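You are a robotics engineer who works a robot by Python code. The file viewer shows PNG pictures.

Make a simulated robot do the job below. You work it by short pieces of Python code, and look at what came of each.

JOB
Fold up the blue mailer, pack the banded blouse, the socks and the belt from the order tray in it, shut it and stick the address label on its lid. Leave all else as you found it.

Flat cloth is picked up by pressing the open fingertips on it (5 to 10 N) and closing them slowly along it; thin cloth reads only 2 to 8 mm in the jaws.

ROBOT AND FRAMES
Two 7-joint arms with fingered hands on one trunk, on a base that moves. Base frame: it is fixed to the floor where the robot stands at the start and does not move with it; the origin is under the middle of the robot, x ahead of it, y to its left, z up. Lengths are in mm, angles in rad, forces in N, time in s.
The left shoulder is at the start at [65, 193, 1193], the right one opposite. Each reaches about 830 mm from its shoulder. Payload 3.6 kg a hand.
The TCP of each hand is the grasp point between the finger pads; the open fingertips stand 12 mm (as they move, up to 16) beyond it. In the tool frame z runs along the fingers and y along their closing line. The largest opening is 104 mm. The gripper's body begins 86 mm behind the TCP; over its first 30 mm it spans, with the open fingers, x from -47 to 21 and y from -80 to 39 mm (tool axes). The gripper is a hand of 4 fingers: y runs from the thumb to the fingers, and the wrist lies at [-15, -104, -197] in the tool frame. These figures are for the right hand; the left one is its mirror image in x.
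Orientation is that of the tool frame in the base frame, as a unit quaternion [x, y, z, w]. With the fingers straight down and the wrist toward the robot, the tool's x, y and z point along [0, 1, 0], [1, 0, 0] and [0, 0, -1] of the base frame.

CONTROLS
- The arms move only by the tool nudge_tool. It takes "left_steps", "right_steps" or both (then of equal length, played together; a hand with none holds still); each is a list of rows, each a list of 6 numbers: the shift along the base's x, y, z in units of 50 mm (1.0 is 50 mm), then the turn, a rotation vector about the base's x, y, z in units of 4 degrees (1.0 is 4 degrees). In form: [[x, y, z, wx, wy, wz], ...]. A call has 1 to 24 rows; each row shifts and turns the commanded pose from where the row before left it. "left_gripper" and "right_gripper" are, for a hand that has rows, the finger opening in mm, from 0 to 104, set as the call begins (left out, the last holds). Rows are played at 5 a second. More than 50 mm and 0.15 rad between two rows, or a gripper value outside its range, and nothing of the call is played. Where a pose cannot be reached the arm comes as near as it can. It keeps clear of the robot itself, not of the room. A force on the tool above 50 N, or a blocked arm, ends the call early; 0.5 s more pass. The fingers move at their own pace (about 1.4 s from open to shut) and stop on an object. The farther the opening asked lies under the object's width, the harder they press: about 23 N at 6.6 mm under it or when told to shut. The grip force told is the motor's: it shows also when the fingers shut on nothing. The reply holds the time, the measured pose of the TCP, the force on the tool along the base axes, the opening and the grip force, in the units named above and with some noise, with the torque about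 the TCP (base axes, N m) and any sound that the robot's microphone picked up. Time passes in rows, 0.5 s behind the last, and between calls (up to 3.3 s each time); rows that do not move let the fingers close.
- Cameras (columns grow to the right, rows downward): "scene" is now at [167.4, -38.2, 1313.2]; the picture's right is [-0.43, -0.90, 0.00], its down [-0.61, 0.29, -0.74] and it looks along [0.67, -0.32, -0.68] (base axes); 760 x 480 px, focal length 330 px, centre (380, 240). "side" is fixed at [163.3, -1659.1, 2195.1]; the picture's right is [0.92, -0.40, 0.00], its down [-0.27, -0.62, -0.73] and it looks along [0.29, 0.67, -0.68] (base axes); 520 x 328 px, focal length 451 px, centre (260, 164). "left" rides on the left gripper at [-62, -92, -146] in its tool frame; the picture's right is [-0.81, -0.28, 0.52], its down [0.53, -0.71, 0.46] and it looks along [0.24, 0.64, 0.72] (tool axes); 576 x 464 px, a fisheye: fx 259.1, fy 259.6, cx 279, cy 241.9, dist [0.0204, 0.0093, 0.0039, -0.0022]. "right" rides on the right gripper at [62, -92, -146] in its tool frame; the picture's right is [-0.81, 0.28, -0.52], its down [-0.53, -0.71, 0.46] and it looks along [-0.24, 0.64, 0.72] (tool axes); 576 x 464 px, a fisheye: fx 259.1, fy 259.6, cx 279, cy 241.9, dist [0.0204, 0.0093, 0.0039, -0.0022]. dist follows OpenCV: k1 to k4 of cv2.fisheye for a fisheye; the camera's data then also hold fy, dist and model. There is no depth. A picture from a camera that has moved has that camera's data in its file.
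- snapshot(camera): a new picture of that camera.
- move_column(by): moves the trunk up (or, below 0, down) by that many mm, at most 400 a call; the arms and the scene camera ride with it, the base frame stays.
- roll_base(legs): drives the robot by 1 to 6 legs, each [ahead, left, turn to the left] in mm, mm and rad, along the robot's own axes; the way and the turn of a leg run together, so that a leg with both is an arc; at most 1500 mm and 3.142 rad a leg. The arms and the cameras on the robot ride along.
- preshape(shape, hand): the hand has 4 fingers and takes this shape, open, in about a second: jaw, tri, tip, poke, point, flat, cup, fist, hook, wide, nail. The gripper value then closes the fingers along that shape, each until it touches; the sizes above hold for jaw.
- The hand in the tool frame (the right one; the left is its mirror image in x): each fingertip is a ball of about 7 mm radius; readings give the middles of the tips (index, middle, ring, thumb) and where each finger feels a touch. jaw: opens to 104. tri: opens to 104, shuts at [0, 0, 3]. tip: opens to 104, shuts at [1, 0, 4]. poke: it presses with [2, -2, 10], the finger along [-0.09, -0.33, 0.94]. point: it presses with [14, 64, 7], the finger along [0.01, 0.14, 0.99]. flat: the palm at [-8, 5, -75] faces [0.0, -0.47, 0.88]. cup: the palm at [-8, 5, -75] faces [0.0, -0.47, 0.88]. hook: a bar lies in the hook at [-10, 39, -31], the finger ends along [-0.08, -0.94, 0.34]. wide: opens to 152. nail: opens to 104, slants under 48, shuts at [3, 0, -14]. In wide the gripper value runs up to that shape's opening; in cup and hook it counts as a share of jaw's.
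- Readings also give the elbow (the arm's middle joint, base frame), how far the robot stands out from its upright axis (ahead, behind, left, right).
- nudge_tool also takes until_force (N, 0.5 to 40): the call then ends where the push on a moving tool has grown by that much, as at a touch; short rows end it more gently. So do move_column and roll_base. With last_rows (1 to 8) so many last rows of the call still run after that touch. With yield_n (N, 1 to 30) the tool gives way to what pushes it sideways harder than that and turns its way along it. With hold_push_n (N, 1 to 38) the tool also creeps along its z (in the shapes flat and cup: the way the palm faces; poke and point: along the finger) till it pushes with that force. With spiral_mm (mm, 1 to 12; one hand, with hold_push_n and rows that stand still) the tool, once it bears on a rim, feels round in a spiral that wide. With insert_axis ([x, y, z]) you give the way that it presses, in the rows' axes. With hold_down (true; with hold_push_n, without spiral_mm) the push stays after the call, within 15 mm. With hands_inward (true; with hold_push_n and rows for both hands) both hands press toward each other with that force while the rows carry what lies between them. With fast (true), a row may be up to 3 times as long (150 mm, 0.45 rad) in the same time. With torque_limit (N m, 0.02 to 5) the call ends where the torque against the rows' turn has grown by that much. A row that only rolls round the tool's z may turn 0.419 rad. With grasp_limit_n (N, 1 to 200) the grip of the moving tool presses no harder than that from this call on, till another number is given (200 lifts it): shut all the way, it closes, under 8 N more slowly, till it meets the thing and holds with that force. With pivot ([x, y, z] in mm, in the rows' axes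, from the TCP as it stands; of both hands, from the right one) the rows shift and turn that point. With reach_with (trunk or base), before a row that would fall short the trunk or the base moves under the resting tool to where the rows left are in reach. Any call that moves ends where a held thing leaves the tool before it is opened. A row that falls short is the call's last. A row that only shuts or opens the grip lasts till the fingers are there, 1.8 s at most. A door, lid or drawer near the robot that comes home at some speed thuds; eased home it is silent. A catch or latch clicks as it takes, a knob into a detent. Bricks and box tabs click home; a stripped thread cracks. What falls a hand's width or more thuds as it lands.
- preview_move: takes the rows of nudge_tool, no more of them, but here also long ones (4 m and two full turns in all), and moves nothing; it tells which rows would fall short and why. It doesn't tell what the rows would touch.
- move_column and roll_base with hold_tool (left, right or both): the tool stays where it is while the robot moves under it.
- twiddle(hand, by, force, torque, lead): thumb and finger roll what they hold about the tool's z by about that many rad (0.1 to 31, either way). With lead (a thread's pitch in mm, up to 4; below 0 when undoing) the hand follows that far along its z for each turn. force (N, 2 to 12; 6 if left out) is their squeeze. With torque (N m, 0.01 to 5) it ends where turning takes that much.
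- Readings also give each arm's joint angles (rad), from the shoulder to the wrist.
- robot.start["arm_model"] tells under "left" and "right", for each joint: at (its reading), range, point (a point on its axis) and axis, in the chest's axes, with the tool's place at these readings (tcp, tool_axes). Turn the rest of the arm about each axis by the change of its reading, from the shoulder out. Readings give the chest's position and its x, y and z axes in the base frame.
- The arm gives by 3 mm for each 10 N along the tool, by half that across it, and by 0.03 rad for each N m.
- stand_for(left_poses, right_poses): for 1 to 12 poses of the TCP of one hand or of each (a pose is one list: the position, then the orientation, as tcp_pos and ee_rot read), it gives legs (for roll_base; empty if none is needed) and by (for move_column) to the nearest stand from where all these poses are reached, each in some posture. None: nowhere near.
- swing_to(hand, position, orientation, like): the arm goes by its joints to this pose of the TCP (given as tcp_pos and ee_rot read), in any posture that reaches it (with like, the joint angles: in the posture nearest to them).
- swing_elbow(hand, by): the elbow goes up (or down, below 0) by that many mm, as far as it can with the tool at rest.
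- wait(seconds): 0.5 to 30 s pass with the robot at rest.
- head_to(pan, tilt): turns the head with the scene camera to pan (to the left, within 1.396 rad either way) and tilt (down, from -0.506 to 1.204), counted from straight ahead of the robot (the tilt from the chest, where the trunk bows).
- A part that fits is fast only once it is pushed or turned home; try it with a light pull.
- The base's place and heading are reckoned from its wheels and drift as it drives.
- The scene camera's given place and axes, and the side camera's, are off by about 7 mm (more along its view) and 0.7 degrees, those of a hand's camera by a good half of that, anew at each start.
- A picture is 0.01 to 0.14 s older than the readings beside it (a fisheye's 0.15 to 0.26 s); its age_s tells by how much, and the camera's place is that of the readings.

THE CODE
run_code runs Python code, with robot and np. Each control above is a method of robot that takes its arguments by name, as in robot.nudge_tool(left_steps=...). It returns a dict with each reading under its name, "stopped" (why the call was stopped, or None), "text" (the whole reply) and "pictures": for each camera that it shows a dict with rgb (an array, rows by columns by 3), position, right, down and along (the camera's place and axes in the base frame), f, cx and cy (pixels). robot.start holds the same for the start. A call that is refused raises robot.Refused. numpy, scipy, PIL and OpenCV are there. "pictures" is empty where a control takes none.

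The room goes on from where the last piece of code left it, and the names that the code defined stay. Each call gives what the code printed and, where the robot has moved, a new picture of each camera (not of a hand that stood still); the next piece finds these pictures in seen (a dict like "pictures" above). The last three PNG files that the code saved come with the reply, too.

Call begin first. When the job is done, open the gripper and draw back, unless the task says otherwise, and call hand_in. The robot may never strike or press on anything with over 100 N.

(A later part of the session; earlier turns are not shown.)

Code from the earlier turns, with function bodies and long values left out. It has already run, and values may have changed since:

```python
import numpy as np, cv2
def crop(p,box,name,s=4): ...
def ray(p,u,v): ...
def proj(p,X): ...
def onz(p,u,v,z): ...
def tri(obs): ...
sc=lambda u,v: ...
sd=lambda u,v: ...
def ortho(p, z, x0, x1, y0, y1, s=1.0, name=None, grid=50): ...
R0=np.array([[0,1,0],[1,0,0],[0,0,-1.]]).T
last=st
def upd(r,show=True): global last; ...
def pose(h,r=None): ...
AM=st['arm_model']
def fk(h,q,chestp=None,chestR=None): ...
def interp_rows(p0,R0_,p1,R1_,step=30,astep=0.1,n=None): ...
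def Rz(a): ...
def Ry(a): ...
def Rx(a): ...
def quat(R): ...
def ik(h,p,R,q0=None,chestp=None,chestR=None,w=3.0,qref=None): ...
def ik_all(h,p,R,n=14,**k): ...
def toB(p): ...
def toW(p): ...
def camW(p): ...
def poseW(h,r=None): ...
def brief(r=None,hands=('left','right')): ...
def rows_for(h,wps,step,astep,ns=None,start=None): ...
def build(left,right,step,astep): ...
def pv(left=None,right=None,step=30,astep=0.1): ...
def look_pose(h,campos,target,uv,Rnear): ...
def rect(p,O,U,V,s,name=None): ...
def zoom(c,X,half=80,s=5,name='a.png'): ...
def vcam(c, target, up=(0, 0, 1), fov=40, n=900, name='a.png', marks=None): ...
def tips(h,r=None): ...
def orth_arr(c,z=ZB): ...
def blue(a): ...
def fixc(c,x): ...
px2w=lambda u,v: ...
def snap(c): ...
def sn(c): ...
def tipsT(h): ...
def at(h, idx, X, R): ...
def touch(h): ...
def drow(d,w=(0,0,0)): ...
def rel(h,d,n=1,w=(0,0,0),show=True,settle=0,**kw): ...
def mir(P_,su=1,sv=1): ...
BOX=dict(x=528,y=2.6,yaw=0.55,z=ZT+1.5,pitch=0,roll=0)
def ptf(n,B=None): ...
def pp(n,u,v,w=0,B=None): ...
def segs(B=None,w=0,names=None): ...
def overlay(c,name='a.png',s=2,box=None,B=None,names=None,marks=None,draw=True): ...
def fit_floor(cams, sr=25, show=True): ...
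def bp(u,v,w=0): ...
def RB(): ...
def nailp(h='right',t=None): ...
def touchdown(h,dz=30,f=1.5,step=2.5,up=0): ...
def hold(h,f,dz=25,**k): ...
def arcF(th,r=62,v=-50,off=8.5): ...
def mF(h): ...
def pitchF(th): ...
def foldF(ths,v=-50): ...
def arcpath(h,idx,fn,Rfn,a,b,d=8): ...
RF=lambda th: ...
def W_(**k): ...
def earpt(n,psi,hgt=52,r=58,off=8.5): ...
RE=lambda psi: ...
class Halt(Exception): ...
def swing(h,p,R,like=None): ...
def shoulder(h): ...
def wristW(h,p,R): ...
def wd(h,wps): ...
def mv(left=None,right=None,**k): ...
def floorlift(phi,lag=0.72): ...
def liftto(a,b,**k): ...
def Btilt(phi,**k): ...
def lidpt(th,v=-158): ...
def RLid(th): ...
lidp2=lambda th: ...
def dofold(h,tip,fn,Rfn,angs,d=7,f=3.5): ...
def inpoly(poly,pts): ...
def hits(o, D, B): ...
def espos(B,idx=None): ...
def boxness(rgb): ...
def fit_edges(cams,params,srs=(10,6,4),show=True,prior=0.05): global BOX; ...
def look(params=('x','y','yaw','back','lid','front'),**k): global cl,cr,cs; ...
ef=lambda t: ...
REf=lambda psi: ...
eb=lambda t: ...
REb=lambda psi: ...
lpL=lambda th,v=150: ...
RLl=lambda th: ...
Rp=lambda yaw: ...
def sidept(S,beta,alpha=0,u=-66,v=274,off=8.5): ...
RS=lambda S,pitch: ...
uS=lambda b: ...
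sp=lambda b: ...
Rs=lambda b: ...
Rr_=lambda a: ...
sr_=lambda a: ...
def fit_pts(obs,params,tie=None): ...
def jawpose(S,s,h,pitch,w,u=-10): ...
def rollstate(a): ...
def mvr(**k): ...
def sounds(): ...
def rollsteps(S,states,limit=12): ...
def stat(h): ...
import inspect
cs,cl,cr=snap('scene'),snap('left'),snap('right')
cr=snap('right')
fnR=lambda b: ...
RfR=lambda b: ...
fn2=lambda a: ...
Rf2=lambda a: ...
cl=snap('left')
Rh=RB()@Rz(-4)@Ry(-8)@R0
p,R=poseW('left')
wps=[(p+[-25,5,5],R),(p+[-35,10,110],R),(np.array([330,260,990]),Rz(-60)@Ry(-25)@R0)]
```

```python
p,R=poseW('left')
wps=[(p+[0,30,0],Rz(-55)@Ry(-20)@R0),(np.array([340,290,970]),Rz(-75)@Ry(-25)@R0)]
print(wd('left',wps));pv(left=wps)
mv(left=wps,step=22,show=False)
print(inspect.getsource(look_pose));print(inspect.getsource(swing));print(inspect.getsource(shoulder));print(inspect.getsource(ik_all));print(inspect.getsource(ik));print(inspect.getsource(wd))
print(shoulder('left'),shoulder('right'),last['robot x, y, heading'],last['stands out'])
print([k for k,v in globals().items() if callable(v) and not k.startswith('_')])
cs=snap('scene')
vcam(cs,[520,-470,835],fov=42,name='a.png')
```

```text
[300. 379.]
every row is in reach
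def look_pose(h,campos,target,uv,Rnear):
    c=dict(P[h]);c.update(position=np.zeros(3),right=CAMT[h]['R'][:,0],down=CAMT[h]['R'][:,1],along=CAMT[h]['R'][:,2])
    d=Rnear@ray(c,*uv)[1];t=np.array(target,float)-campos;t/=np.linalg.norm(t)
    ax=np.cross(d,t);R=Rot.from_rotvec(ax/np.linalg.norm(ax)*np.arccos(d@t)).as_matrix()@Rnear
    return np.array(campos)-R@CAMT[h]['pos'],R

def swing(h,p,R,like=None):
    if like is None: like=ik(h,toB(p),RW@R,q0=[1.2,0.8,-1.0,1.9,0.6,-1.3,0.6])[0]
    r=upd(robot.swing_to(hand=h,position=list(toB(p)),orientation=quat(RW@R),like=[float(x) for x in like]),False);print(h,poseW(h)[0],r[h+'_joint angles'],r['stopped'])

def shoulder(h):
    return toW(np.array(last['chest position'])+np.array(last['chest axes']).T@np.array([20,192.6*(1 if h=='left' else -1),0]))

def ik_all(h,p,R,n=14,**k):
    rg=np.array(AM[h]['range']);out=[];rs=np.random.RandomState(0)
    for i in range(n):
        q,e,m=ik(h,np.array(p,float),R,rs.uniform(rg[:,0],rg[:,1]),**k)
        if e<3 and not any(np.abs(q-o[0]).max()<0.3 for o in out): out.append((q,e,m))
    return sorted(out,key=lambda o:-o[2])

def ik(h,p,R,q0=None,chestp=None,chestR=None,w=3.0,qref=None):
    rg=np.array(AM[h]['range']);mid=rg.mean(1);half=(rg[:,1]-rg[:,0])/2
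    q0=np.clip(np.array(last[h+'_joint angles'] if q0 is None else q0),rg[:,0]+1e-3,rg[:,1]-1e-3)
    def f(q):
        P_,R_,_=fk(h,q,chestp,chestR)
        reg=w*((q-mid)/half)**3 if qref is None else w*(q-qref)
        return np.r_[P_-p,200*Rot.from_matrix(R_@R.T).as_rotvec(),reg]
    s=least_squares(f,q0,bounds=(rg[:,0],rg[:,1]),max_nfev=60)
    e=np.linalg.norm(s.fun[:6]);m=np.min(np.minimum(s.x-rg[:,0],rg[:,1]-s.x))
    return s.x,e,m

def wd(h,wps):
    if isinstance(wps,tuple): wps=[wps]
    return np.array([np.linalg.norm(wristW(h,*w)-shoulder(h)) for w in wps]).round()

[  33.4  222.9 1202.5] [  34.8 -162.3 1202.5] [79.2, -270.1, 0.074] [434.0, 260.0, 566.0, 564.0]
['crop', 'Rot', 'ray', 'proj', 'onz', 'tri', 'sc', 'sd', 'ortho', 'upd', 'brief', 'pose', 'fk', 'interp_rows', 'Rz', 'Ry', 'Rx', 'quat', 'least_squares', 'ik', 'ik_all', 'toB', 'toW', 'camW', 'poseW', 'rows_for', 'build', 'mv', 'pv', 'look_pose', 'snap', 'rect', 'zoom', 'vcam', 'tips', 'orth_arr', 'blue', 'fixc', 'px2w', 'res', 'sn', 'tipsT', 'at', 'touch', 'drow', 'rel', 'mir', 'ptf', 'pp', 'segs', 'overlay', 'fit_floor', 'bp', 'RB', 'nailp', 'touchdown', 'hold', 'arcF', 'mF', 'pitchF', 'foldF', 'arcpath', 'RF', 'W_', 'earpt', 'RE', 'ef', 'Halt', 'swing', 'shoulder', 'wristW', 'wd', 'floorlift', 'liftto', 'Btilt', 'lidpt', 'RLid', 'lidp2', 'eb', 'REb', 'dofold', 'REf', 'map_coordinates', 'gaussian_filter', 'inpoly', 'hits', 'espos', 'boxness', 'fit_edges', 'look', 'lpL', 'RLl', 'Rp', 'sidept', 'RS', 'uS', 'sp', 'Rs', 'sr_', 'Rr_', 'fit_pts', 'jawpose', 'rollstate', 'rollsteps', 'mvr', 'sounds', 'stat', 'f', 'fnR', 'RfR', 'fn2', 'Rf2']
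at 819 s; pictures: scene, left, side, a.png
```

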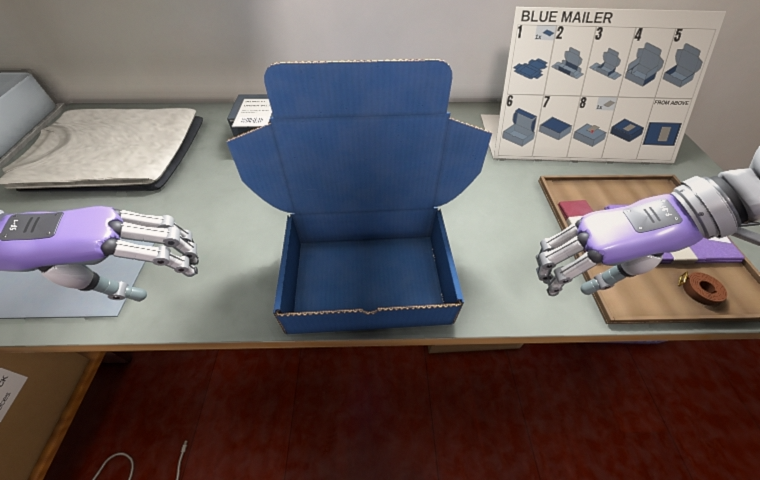

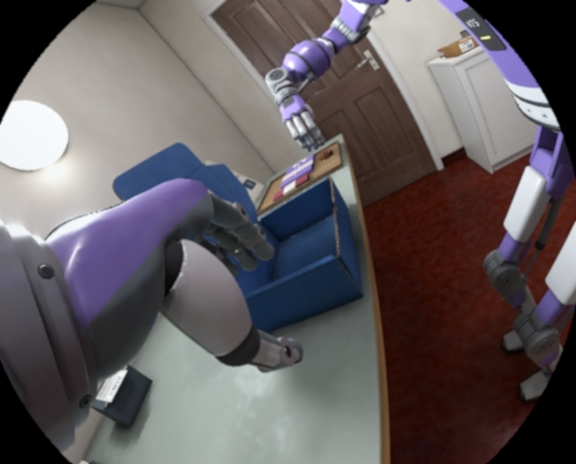

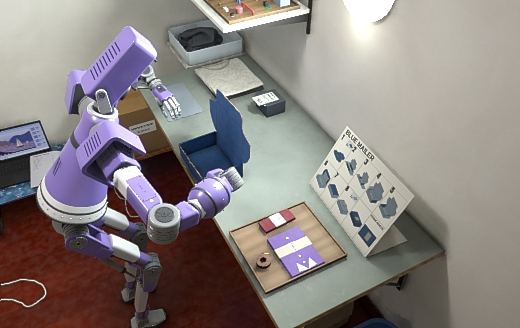

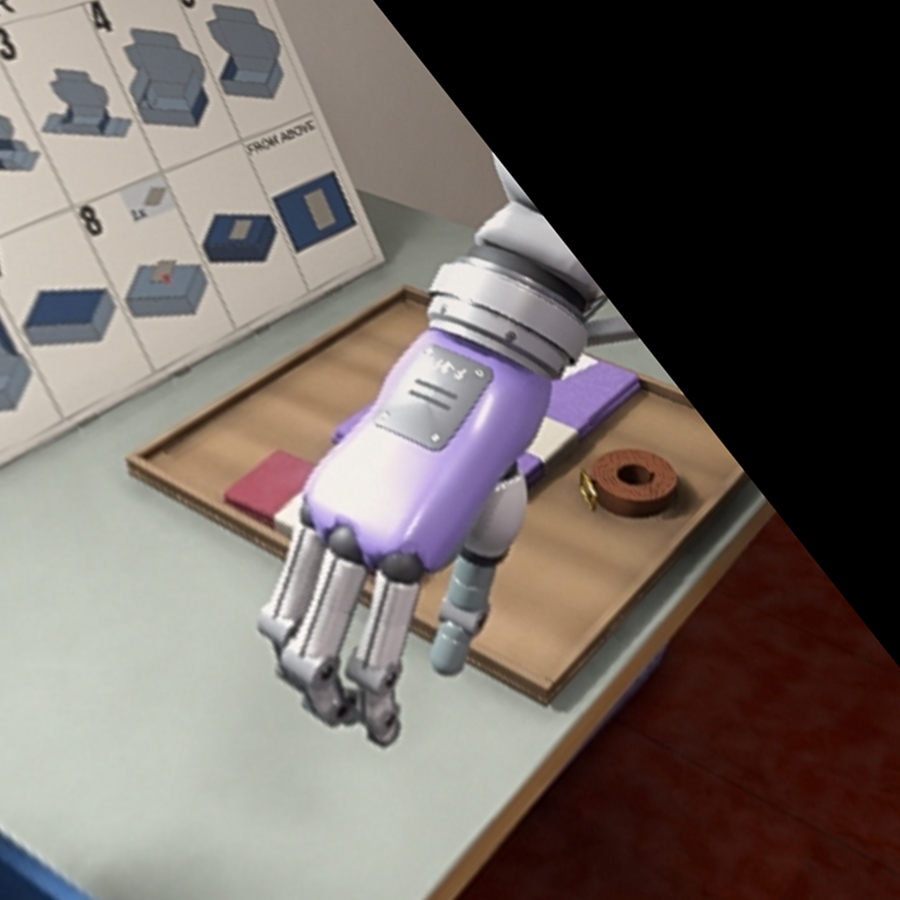

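```python
r=upd(robot.roll_base(legs=[[50,-190,0]]),False);print(r['stopped'],r['robot x, y, heading'],sounds())
r=upd(robot.head_to(pan=-0.25,tilt=0.85),False)
print(shoulder('right'),poseW('right')[0])
look(('x','y','yaw'))
for uv in [(330,200),(300,150),(200,150)]:
    p,R=look_pose('right',np.array([380.,-560,1060]),[520,-500,835],uv,Rz(30)@Ry(-20)@R0)
    print(p,R[:,2],R[:,1],wd('right',(p,R)))
```

```text
None [144.5, -453.9, 0.073] []
[  85.4 -351.  1202.8] [ 395.1 -407.8  945.3]
{'x': 429.3, 'y': 45.3, 'yaw': 3.3} n 684 med 0.52
[ 415.8 -551.7  880.7] [-0.4  0.  -0.9] [ 0.7  0.6 -0.3] [460.]
[ 416.4 -595.1  884.1] [-0.4 -0.2 -0.9] [ 0.8  0.4 -0.5] [450.]
[ 469.  -630.   916.2] [-0.1 -0.3 -0.9] [ 0.9  0.3 -0.2] [421.]
at 823 s; pictures: scene, right, left, side
```

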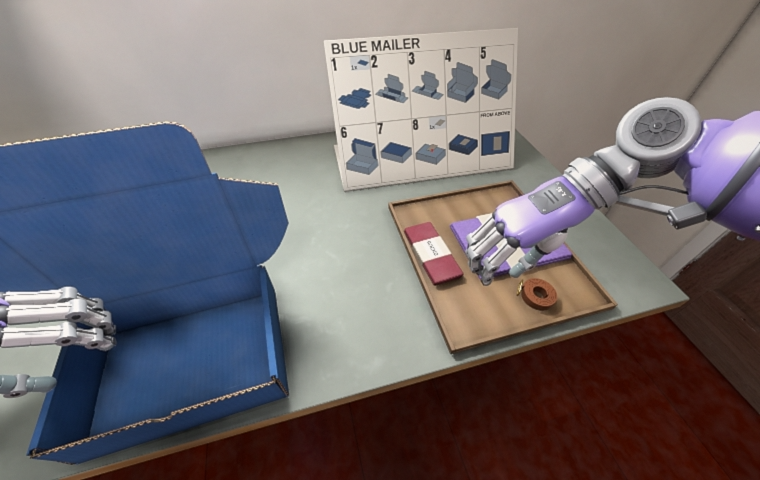

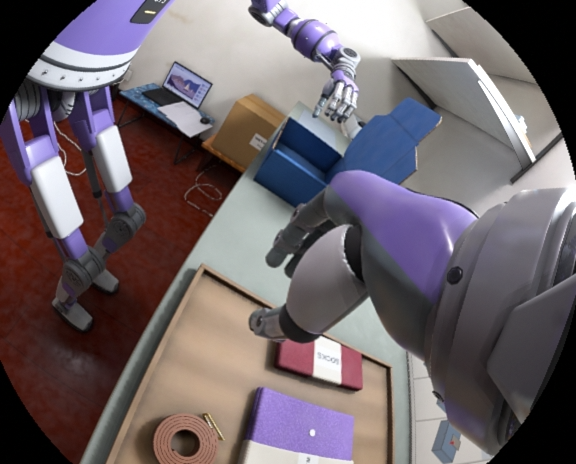

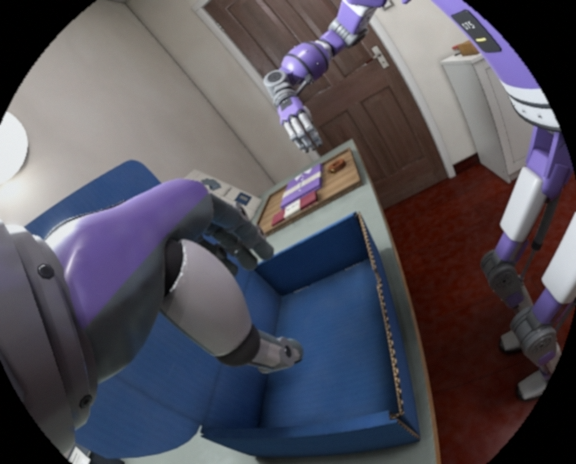

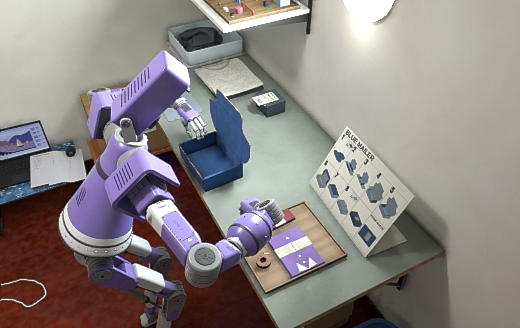

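```python
c0=cr
mv(right=(np.array([450,-470,960]),Rz(80)@Ry(-15)@R0),step=25,show=False,settle=2);c1=snap('right')
mv(right=(np.array([420,-640,925]),Rz(35)@Ry(-35)@R0),step=25,show=False,settle=2);c2=snap('right')
cs=snap('scene')
print(c1['position'],c2['position'])
vcam(c1,[510,-500,835],up=(1,0,0),fov=70,name='a.png')
vcam(c2,[500,-500,835],fov=50,name='b.png')
vcam(cs,[510,-480,835],fov=36,name='c.png')
```

```text
[ 373.4 -584.  1081.4] [ 254.6 -682.3  993.2]
at 828 s; pictures: scene, right, side, a.png, b.png, c.png
```

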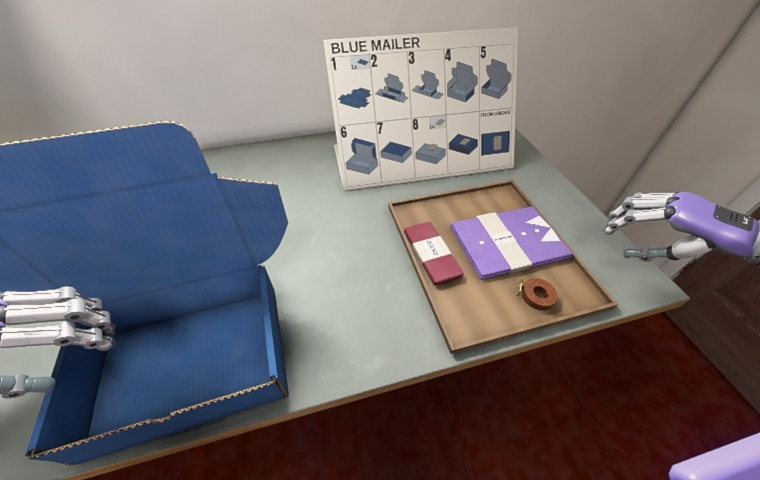

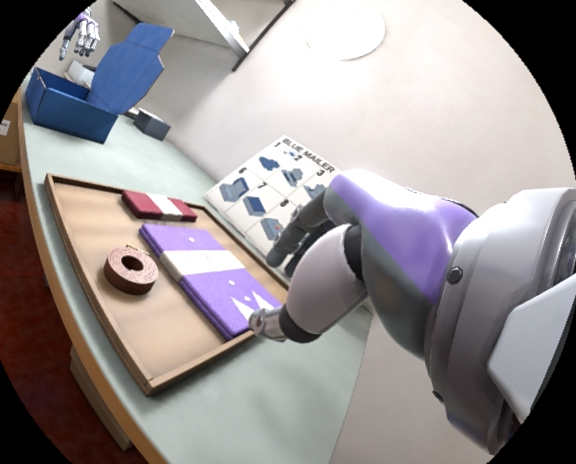

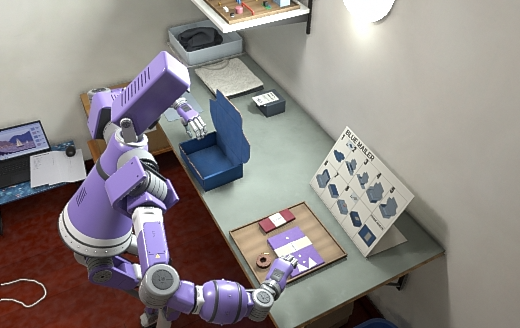

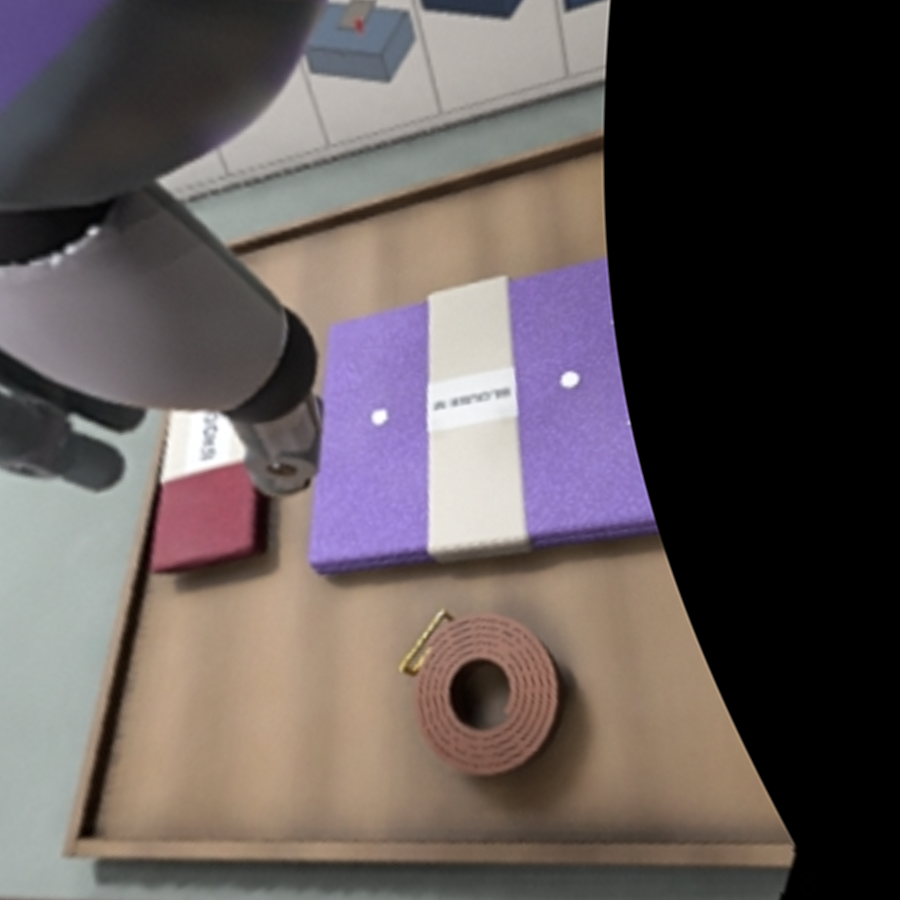

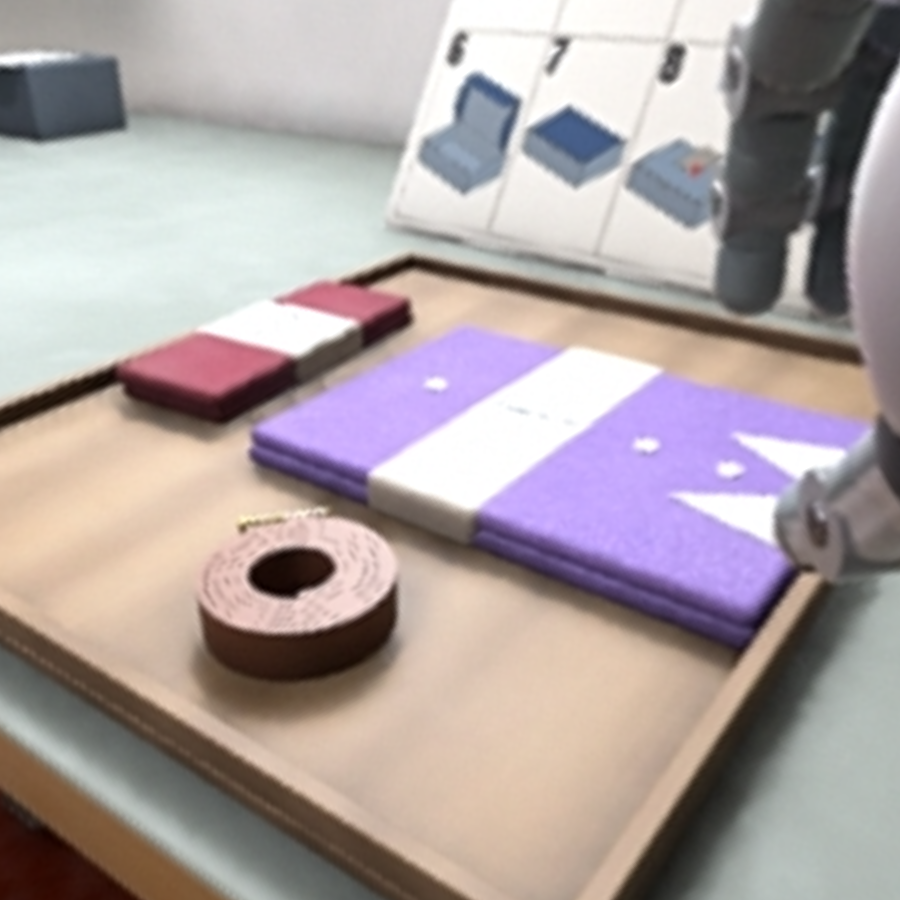

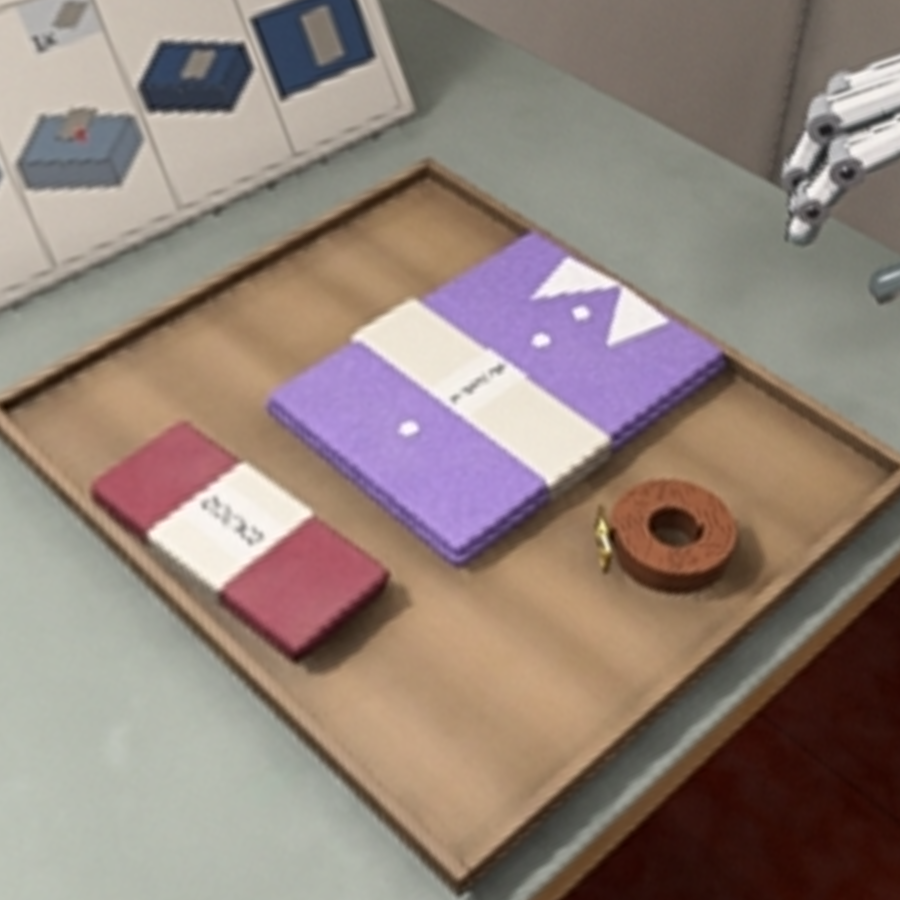

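```python
qa=vcam(c1,[510,-500,835],up=(1,0,0),fov=70,name=None);qb=vcam(c2,[500,-500,835],fov=50,name=None);qc=vcam(cs,[510,-480,835],fov=36,name=None)
O={'btn1':[(qa,379,416),(qb,436,384),(qc,407,429)],
'btn2':[(qa,570,380),(qb,646,445),(qc,541,341)],
'bl_nearleft':[(qa,310,561),(qb,252,432),(qc,458,552)],
'bl_farleft':[(qa,332,324),(qb,467,326),(qc,268,401)],
'bl_nearright':[(qb,748,612),(qc,725,352)],
'band_near_l':[(qa,429,550),(qb,370,473),(qc,548,485)],
'band_far_r':[(qa,507,277),(qb,662,368),(qc,415,298)],
'belt':[(qa,481,694),(qb,293,572),(qc,673,526)],
'sock_nr':[(qa,255,537),(qb,219,400),(qc,388,573)],
'sock_nl':[(qa,154,562),(qb,119,368),(qc,297,648)],
'sock_fr':[(qb,410,299),(qc,185,421)],
'sock_fl':[(qb,325,281),(qc,93,490)],
'tray_fl':[(qb,410,254),(qc,-5,403)],
'tray_nl':[(qa,66,854),(qc,460,884)]}
T3={}
for k,o in O.items():
    T3[k],e=tri(o);print(k,T3[k],e)
ortho(cs,840,330,720,-680,-300,2.4,'a.png');ortho(c1,840,330,720,-680,-300,2.4,'b.png')
```

```text
btn1 [ 529.5 -469.2  842.9] [2.0, 1.8, 1.0]
btn2 [ 530.  -559.6  842.9] [1.6, 1.4, 1.1]
bl_nearleft [ 461.4 -438.1  839.8] [2.2, 1.5, 1.9]
bl_farleft [ 595.1 -435.9  839.1] [2.1, 2.7, 3.0]
bl_nearright [ 462.2 -623.4  841.3] [0.5, 0.5]
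band_near_l [ 460.8 -494.5  841.1] [1.5, 1.6, 1.2]
band_far_r [ 596.5 -534.1  843.3] [1.4, 1.1, 0.6]
belt [ 403.8 -516.3  843. ] [1.6, 1.5, 0.5]
sock_nr [ 474.3 -407.6  839.9] [3.3, 1.0, 2.7]
sock_nl [ 468.2 -353.3  841.9] [2.7, 1.3, 2.0]
sock_fr [ 606.2 -396.2  841.4] [0.7, 0.7]
sock_fl [ 602.2 -341.4  839.7] [2.6, 2.6]
tray_fl [ 681.6 -336.4  837.1] [0.2, 0.2]
tray_nl [ 347.8 -334.3  837.3] [1.3, 1.3]
at 828 s; pictures: a.png, b.png
```

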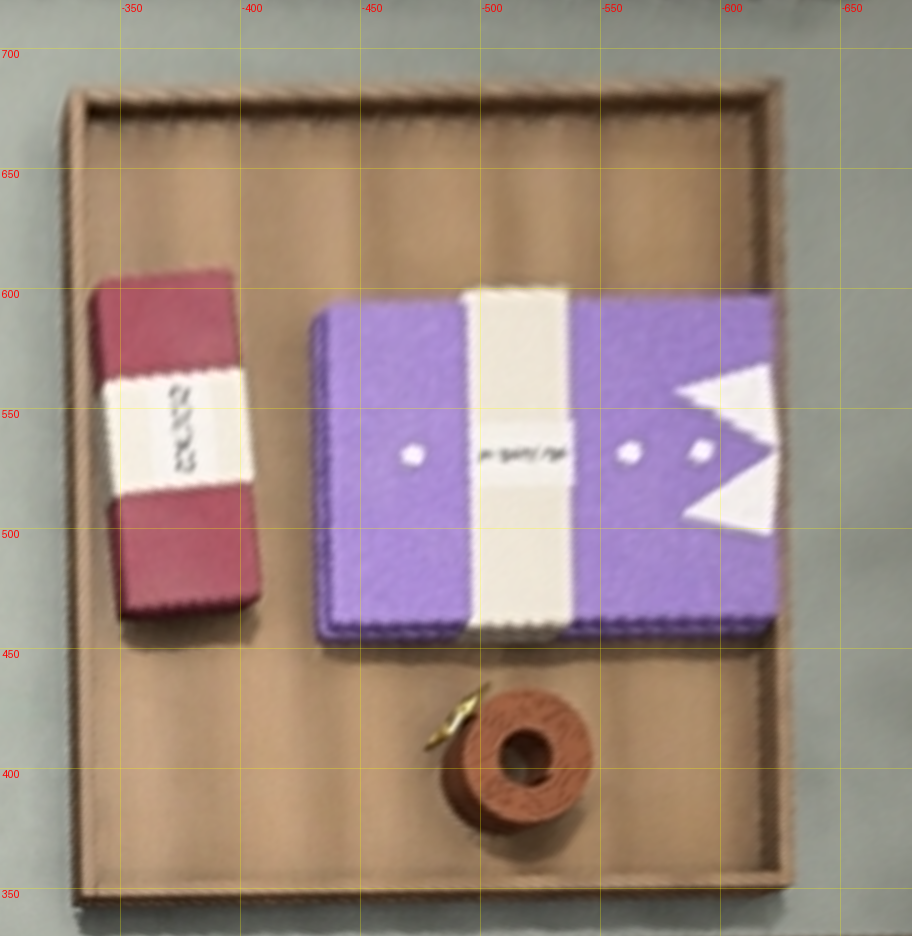

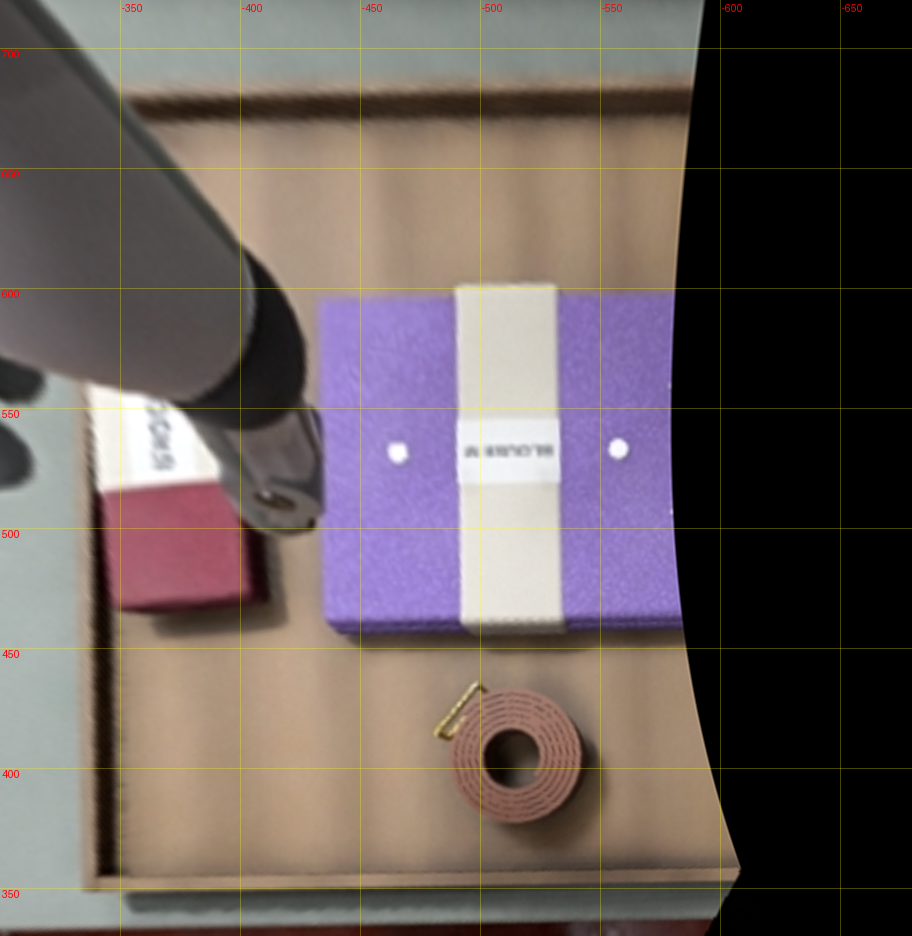

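```python
p,R=poseW('left');w=(np.array([300,290,990]),Rz(-70)@Ry(-20)@R0);print(wd('left',w));pv(left=w)
mv(left=w,step=25,show=False)
Rg=Rz(0.5)@R0
w=(np.array([528.5,-523,930]),Rg);pv(right=w)
mv(right=w,step=25,show=False)
upd(robot.preshape(shape='wide',hand='right'),False)
for o in (132,152,146):
    rel('right',[0,0,0],4,show=False,right_gripper=float(o));print(o,last['right_grip_width'],tipsT('right').tolist())
wps=[(np.array([528.5,-523,850]),Rg),(np.array([520,-500,960]),Rg),(np.array([420,-250,965]),Rg),(np.array([425,48,965]),RB()@R0),(bp(0,5,25),RB()@R0)]
print(wd('right',wps));pv(right=wps)
cr=snap('right');cs=snap('scene');vcam(cr,[500,-520,850],fov=75,name='a.png')
```

```text
[454.]
every row is in reach
every row is in reach
132 131.9 [[6.0, 71.8, -6.1], [-11.0, 71.9, -4.0], [-26.2, 72.9, -9.2], [0.2, -73.7, -6.5]]
152 151.5 [[6.4, 82.0, -13.9], [-10.8, 82.6, -13.3], [-27.4, 83.3, -17.1], [0.6, -82.9, -15.6]]
146 147.2 [[5.3, 79.1, -12.1], [-11.4, 79.1, -10.5], [-26.9, 80.8, -15.0], [-0.3, -81.1, -13.0]]
[416. 371. 249. 448. 478.]
every row is in reach
at 838 s; pictures: scene, right, left, side, a.png
```

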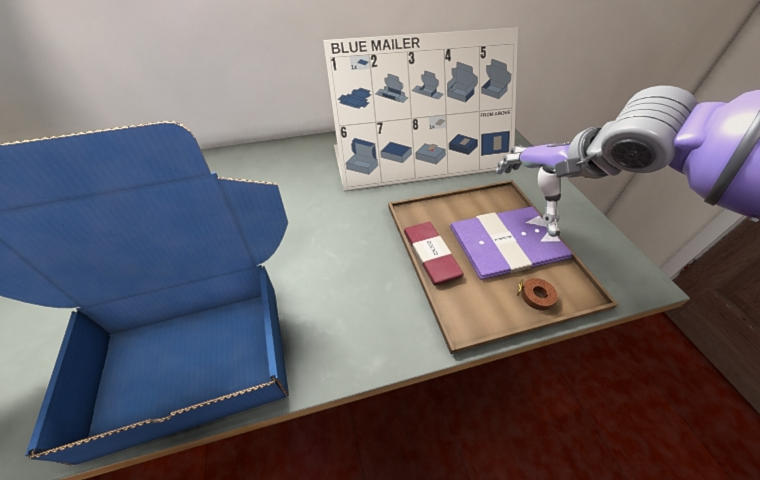

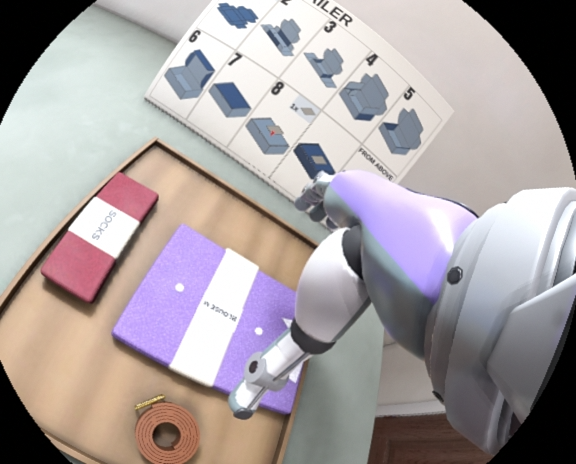

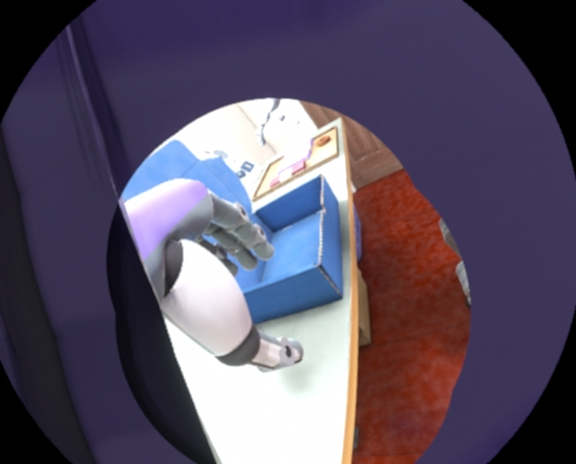

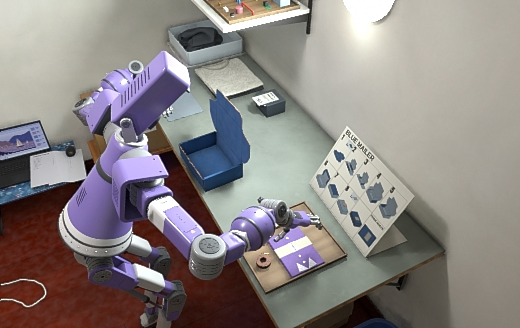

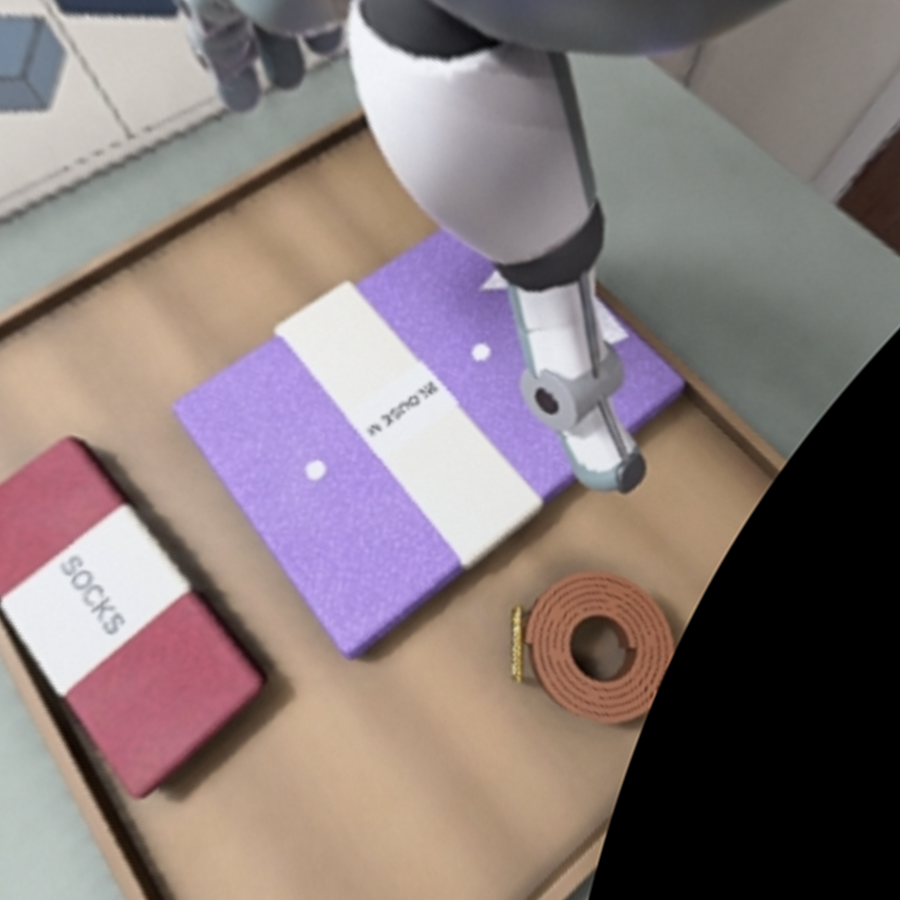

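```python
print(last['left_joint angles'],last['left_elbow'],AM['left']['range'])
rel('right',[0,0,0],2,show=False,right_gripper=151.0)
mv(right=(np.array([530,-523,855]),Rg),step=15,show=False,until_force=2,settle=2);print(last['stopped'],tips('right'))
cr=snap('right');cs=snap('scene')
T=tips('right');M=np.array([[t[0],t[1],841] for t in T])
vcam(cr,[500,-520,840],fov=70,name='a.png',marks=np.r_[M,T,[[461,-437,841],[596,-435,841],[462,-623,841]]])
vcam(cs,[520,-520,840],fov=25,name='b.png',marks=np.r_[M,T])
```

```text
[-0.253, 1.044, 0.99, 1.614, 2.192, -1.742, -1.412] [96.7, 16.9, 1090.8] [[-1.15192, 2.96706], [-0.40143, 2.56563], [-2.56563, 2.56563], [0.03491, 2.51327], [-2.86234, 2.86234], [-2.00713, 2.00713], [-3.00197, 3.00197]]
None [[ 611.3 -516.4  869.8]
 [ 612.8 -533.7  867.2]
 [ 612.5 -550.   870.7]
 [ 446.8 -523.6  870.3]]
at 842 s; pictures: scene, right, side, a.png, b.png
```

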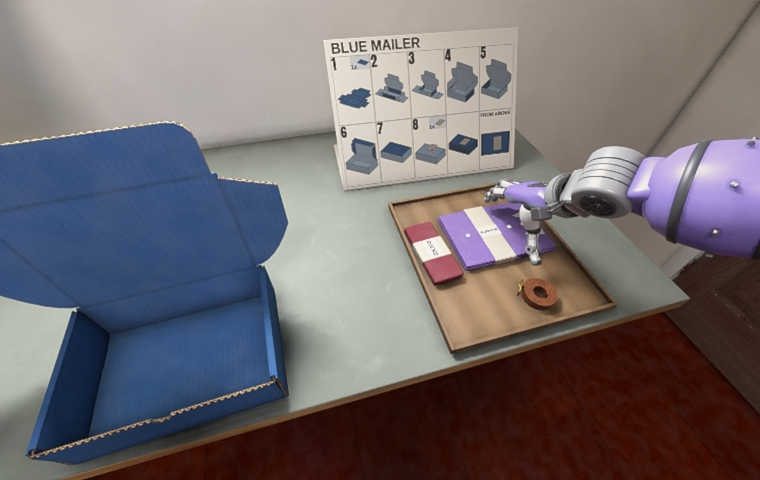

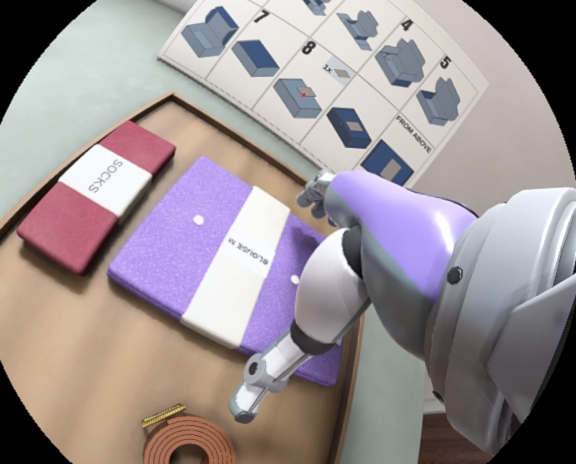

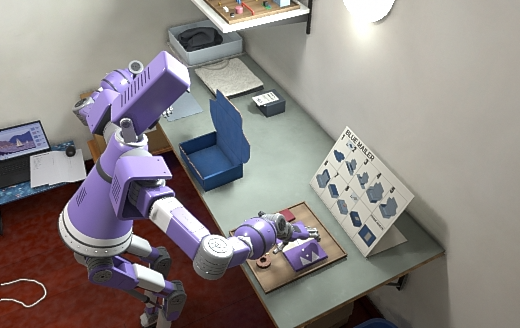

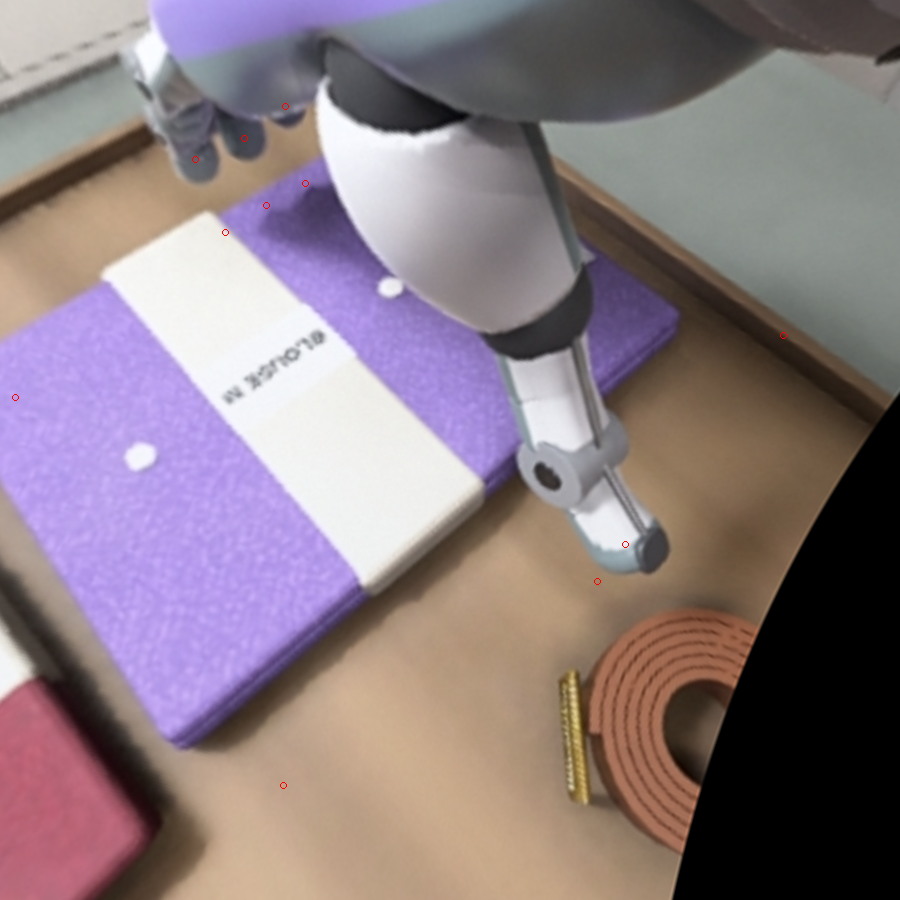

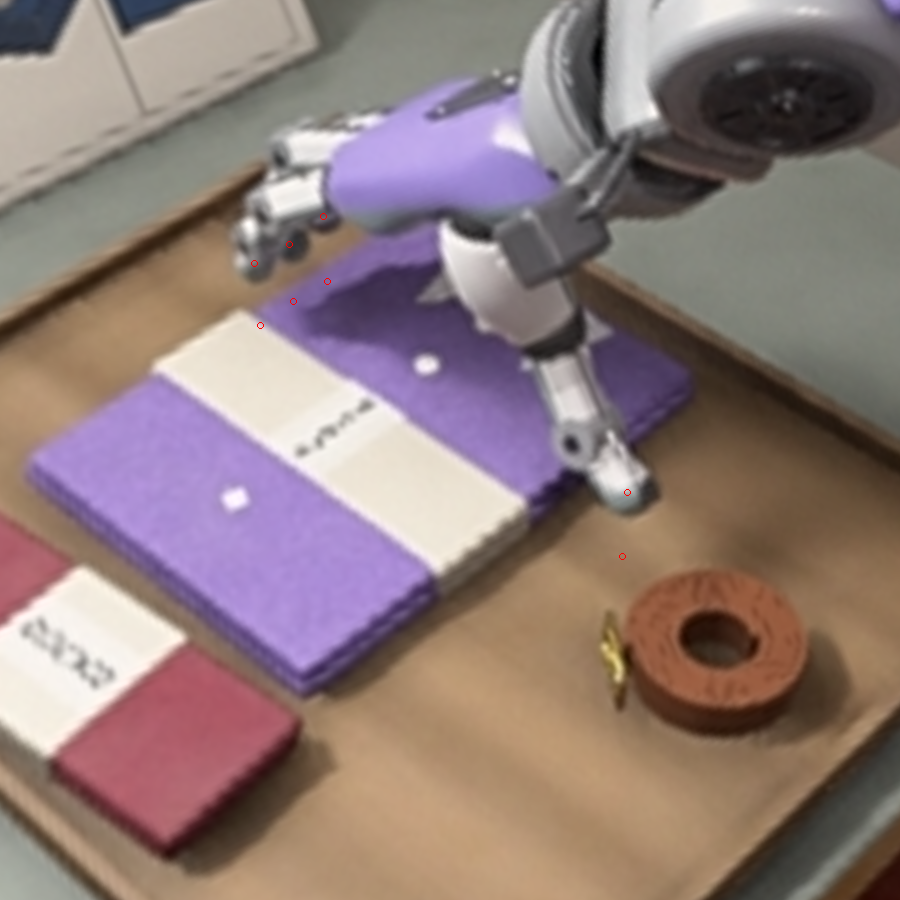

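```python
print(last['text'][-400:])
qa=vcam(cr,[500,-520,840],fov=70,name=None);qb=vcam(cs,[520,-520,840],fov=25,name=None)
for k,o in {'btn1':[(qa,141,457),(qb,234,498)],'btn2':[(qa,391,287),(qb,427,364)],'nl':[(qa,176,738),(qb,306,672)],'nr':[(qa,677,315),(qb,692,378)],'bandfl':[(qa,103,274),(qb,153,367)]}.items(): print(k,*tri(o))
ortho(cs,841,330,720,-680,-300,2.0,'a.png')
upd(robot.wait(seconds=2),False);print(sounds(),touch('right'),mF('right'))
cr=snap('right');cs=snap('scene')
ortho(cs,841,330,720,-680,-300,2.0,'b.png');ortho(cr,841,330,720,-680,-300,2.0,'c.png')
```

```text
0.813]
right_elbow: [335.8, -932.0, 1163.6]
right joints allow a turn about the tool's z of: [2.793, -0.175]
trunk travel left (down, up): [-434.0, 103.0]
robot x, y, heading: [144.5, -454.1, 0.073]
stands out: [602.0, 260.0, 673.0, 552.0]
chest position: [189.1, -452.1, 1210.7]
chest axes: [[0.9022, 0.0665, -0.4261], [-0.0736, 0.9973, 0.0], [0.4249, 0.0313, 0.9047]]
head pan, tilt: [-0.25, 0.852]
btn1 [ 553.1 -453.3  842.3] [0.4, 0.4]
btn2 [ 554.7 -543.1  842.1] [0.5, 0.5]
nl [ 485.8 -423.2  837.7] [0.3, 0.3]
nr [ 492.2 -614.   829.4] [0.2, 0.2]
bandfl [ 622.7 -476.5  839.9] [0.2, 0.2]
[] None [-0.1 -0.   0. ]
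at 844 s; pictures: scene, side, a.png, b.png, c.png
```

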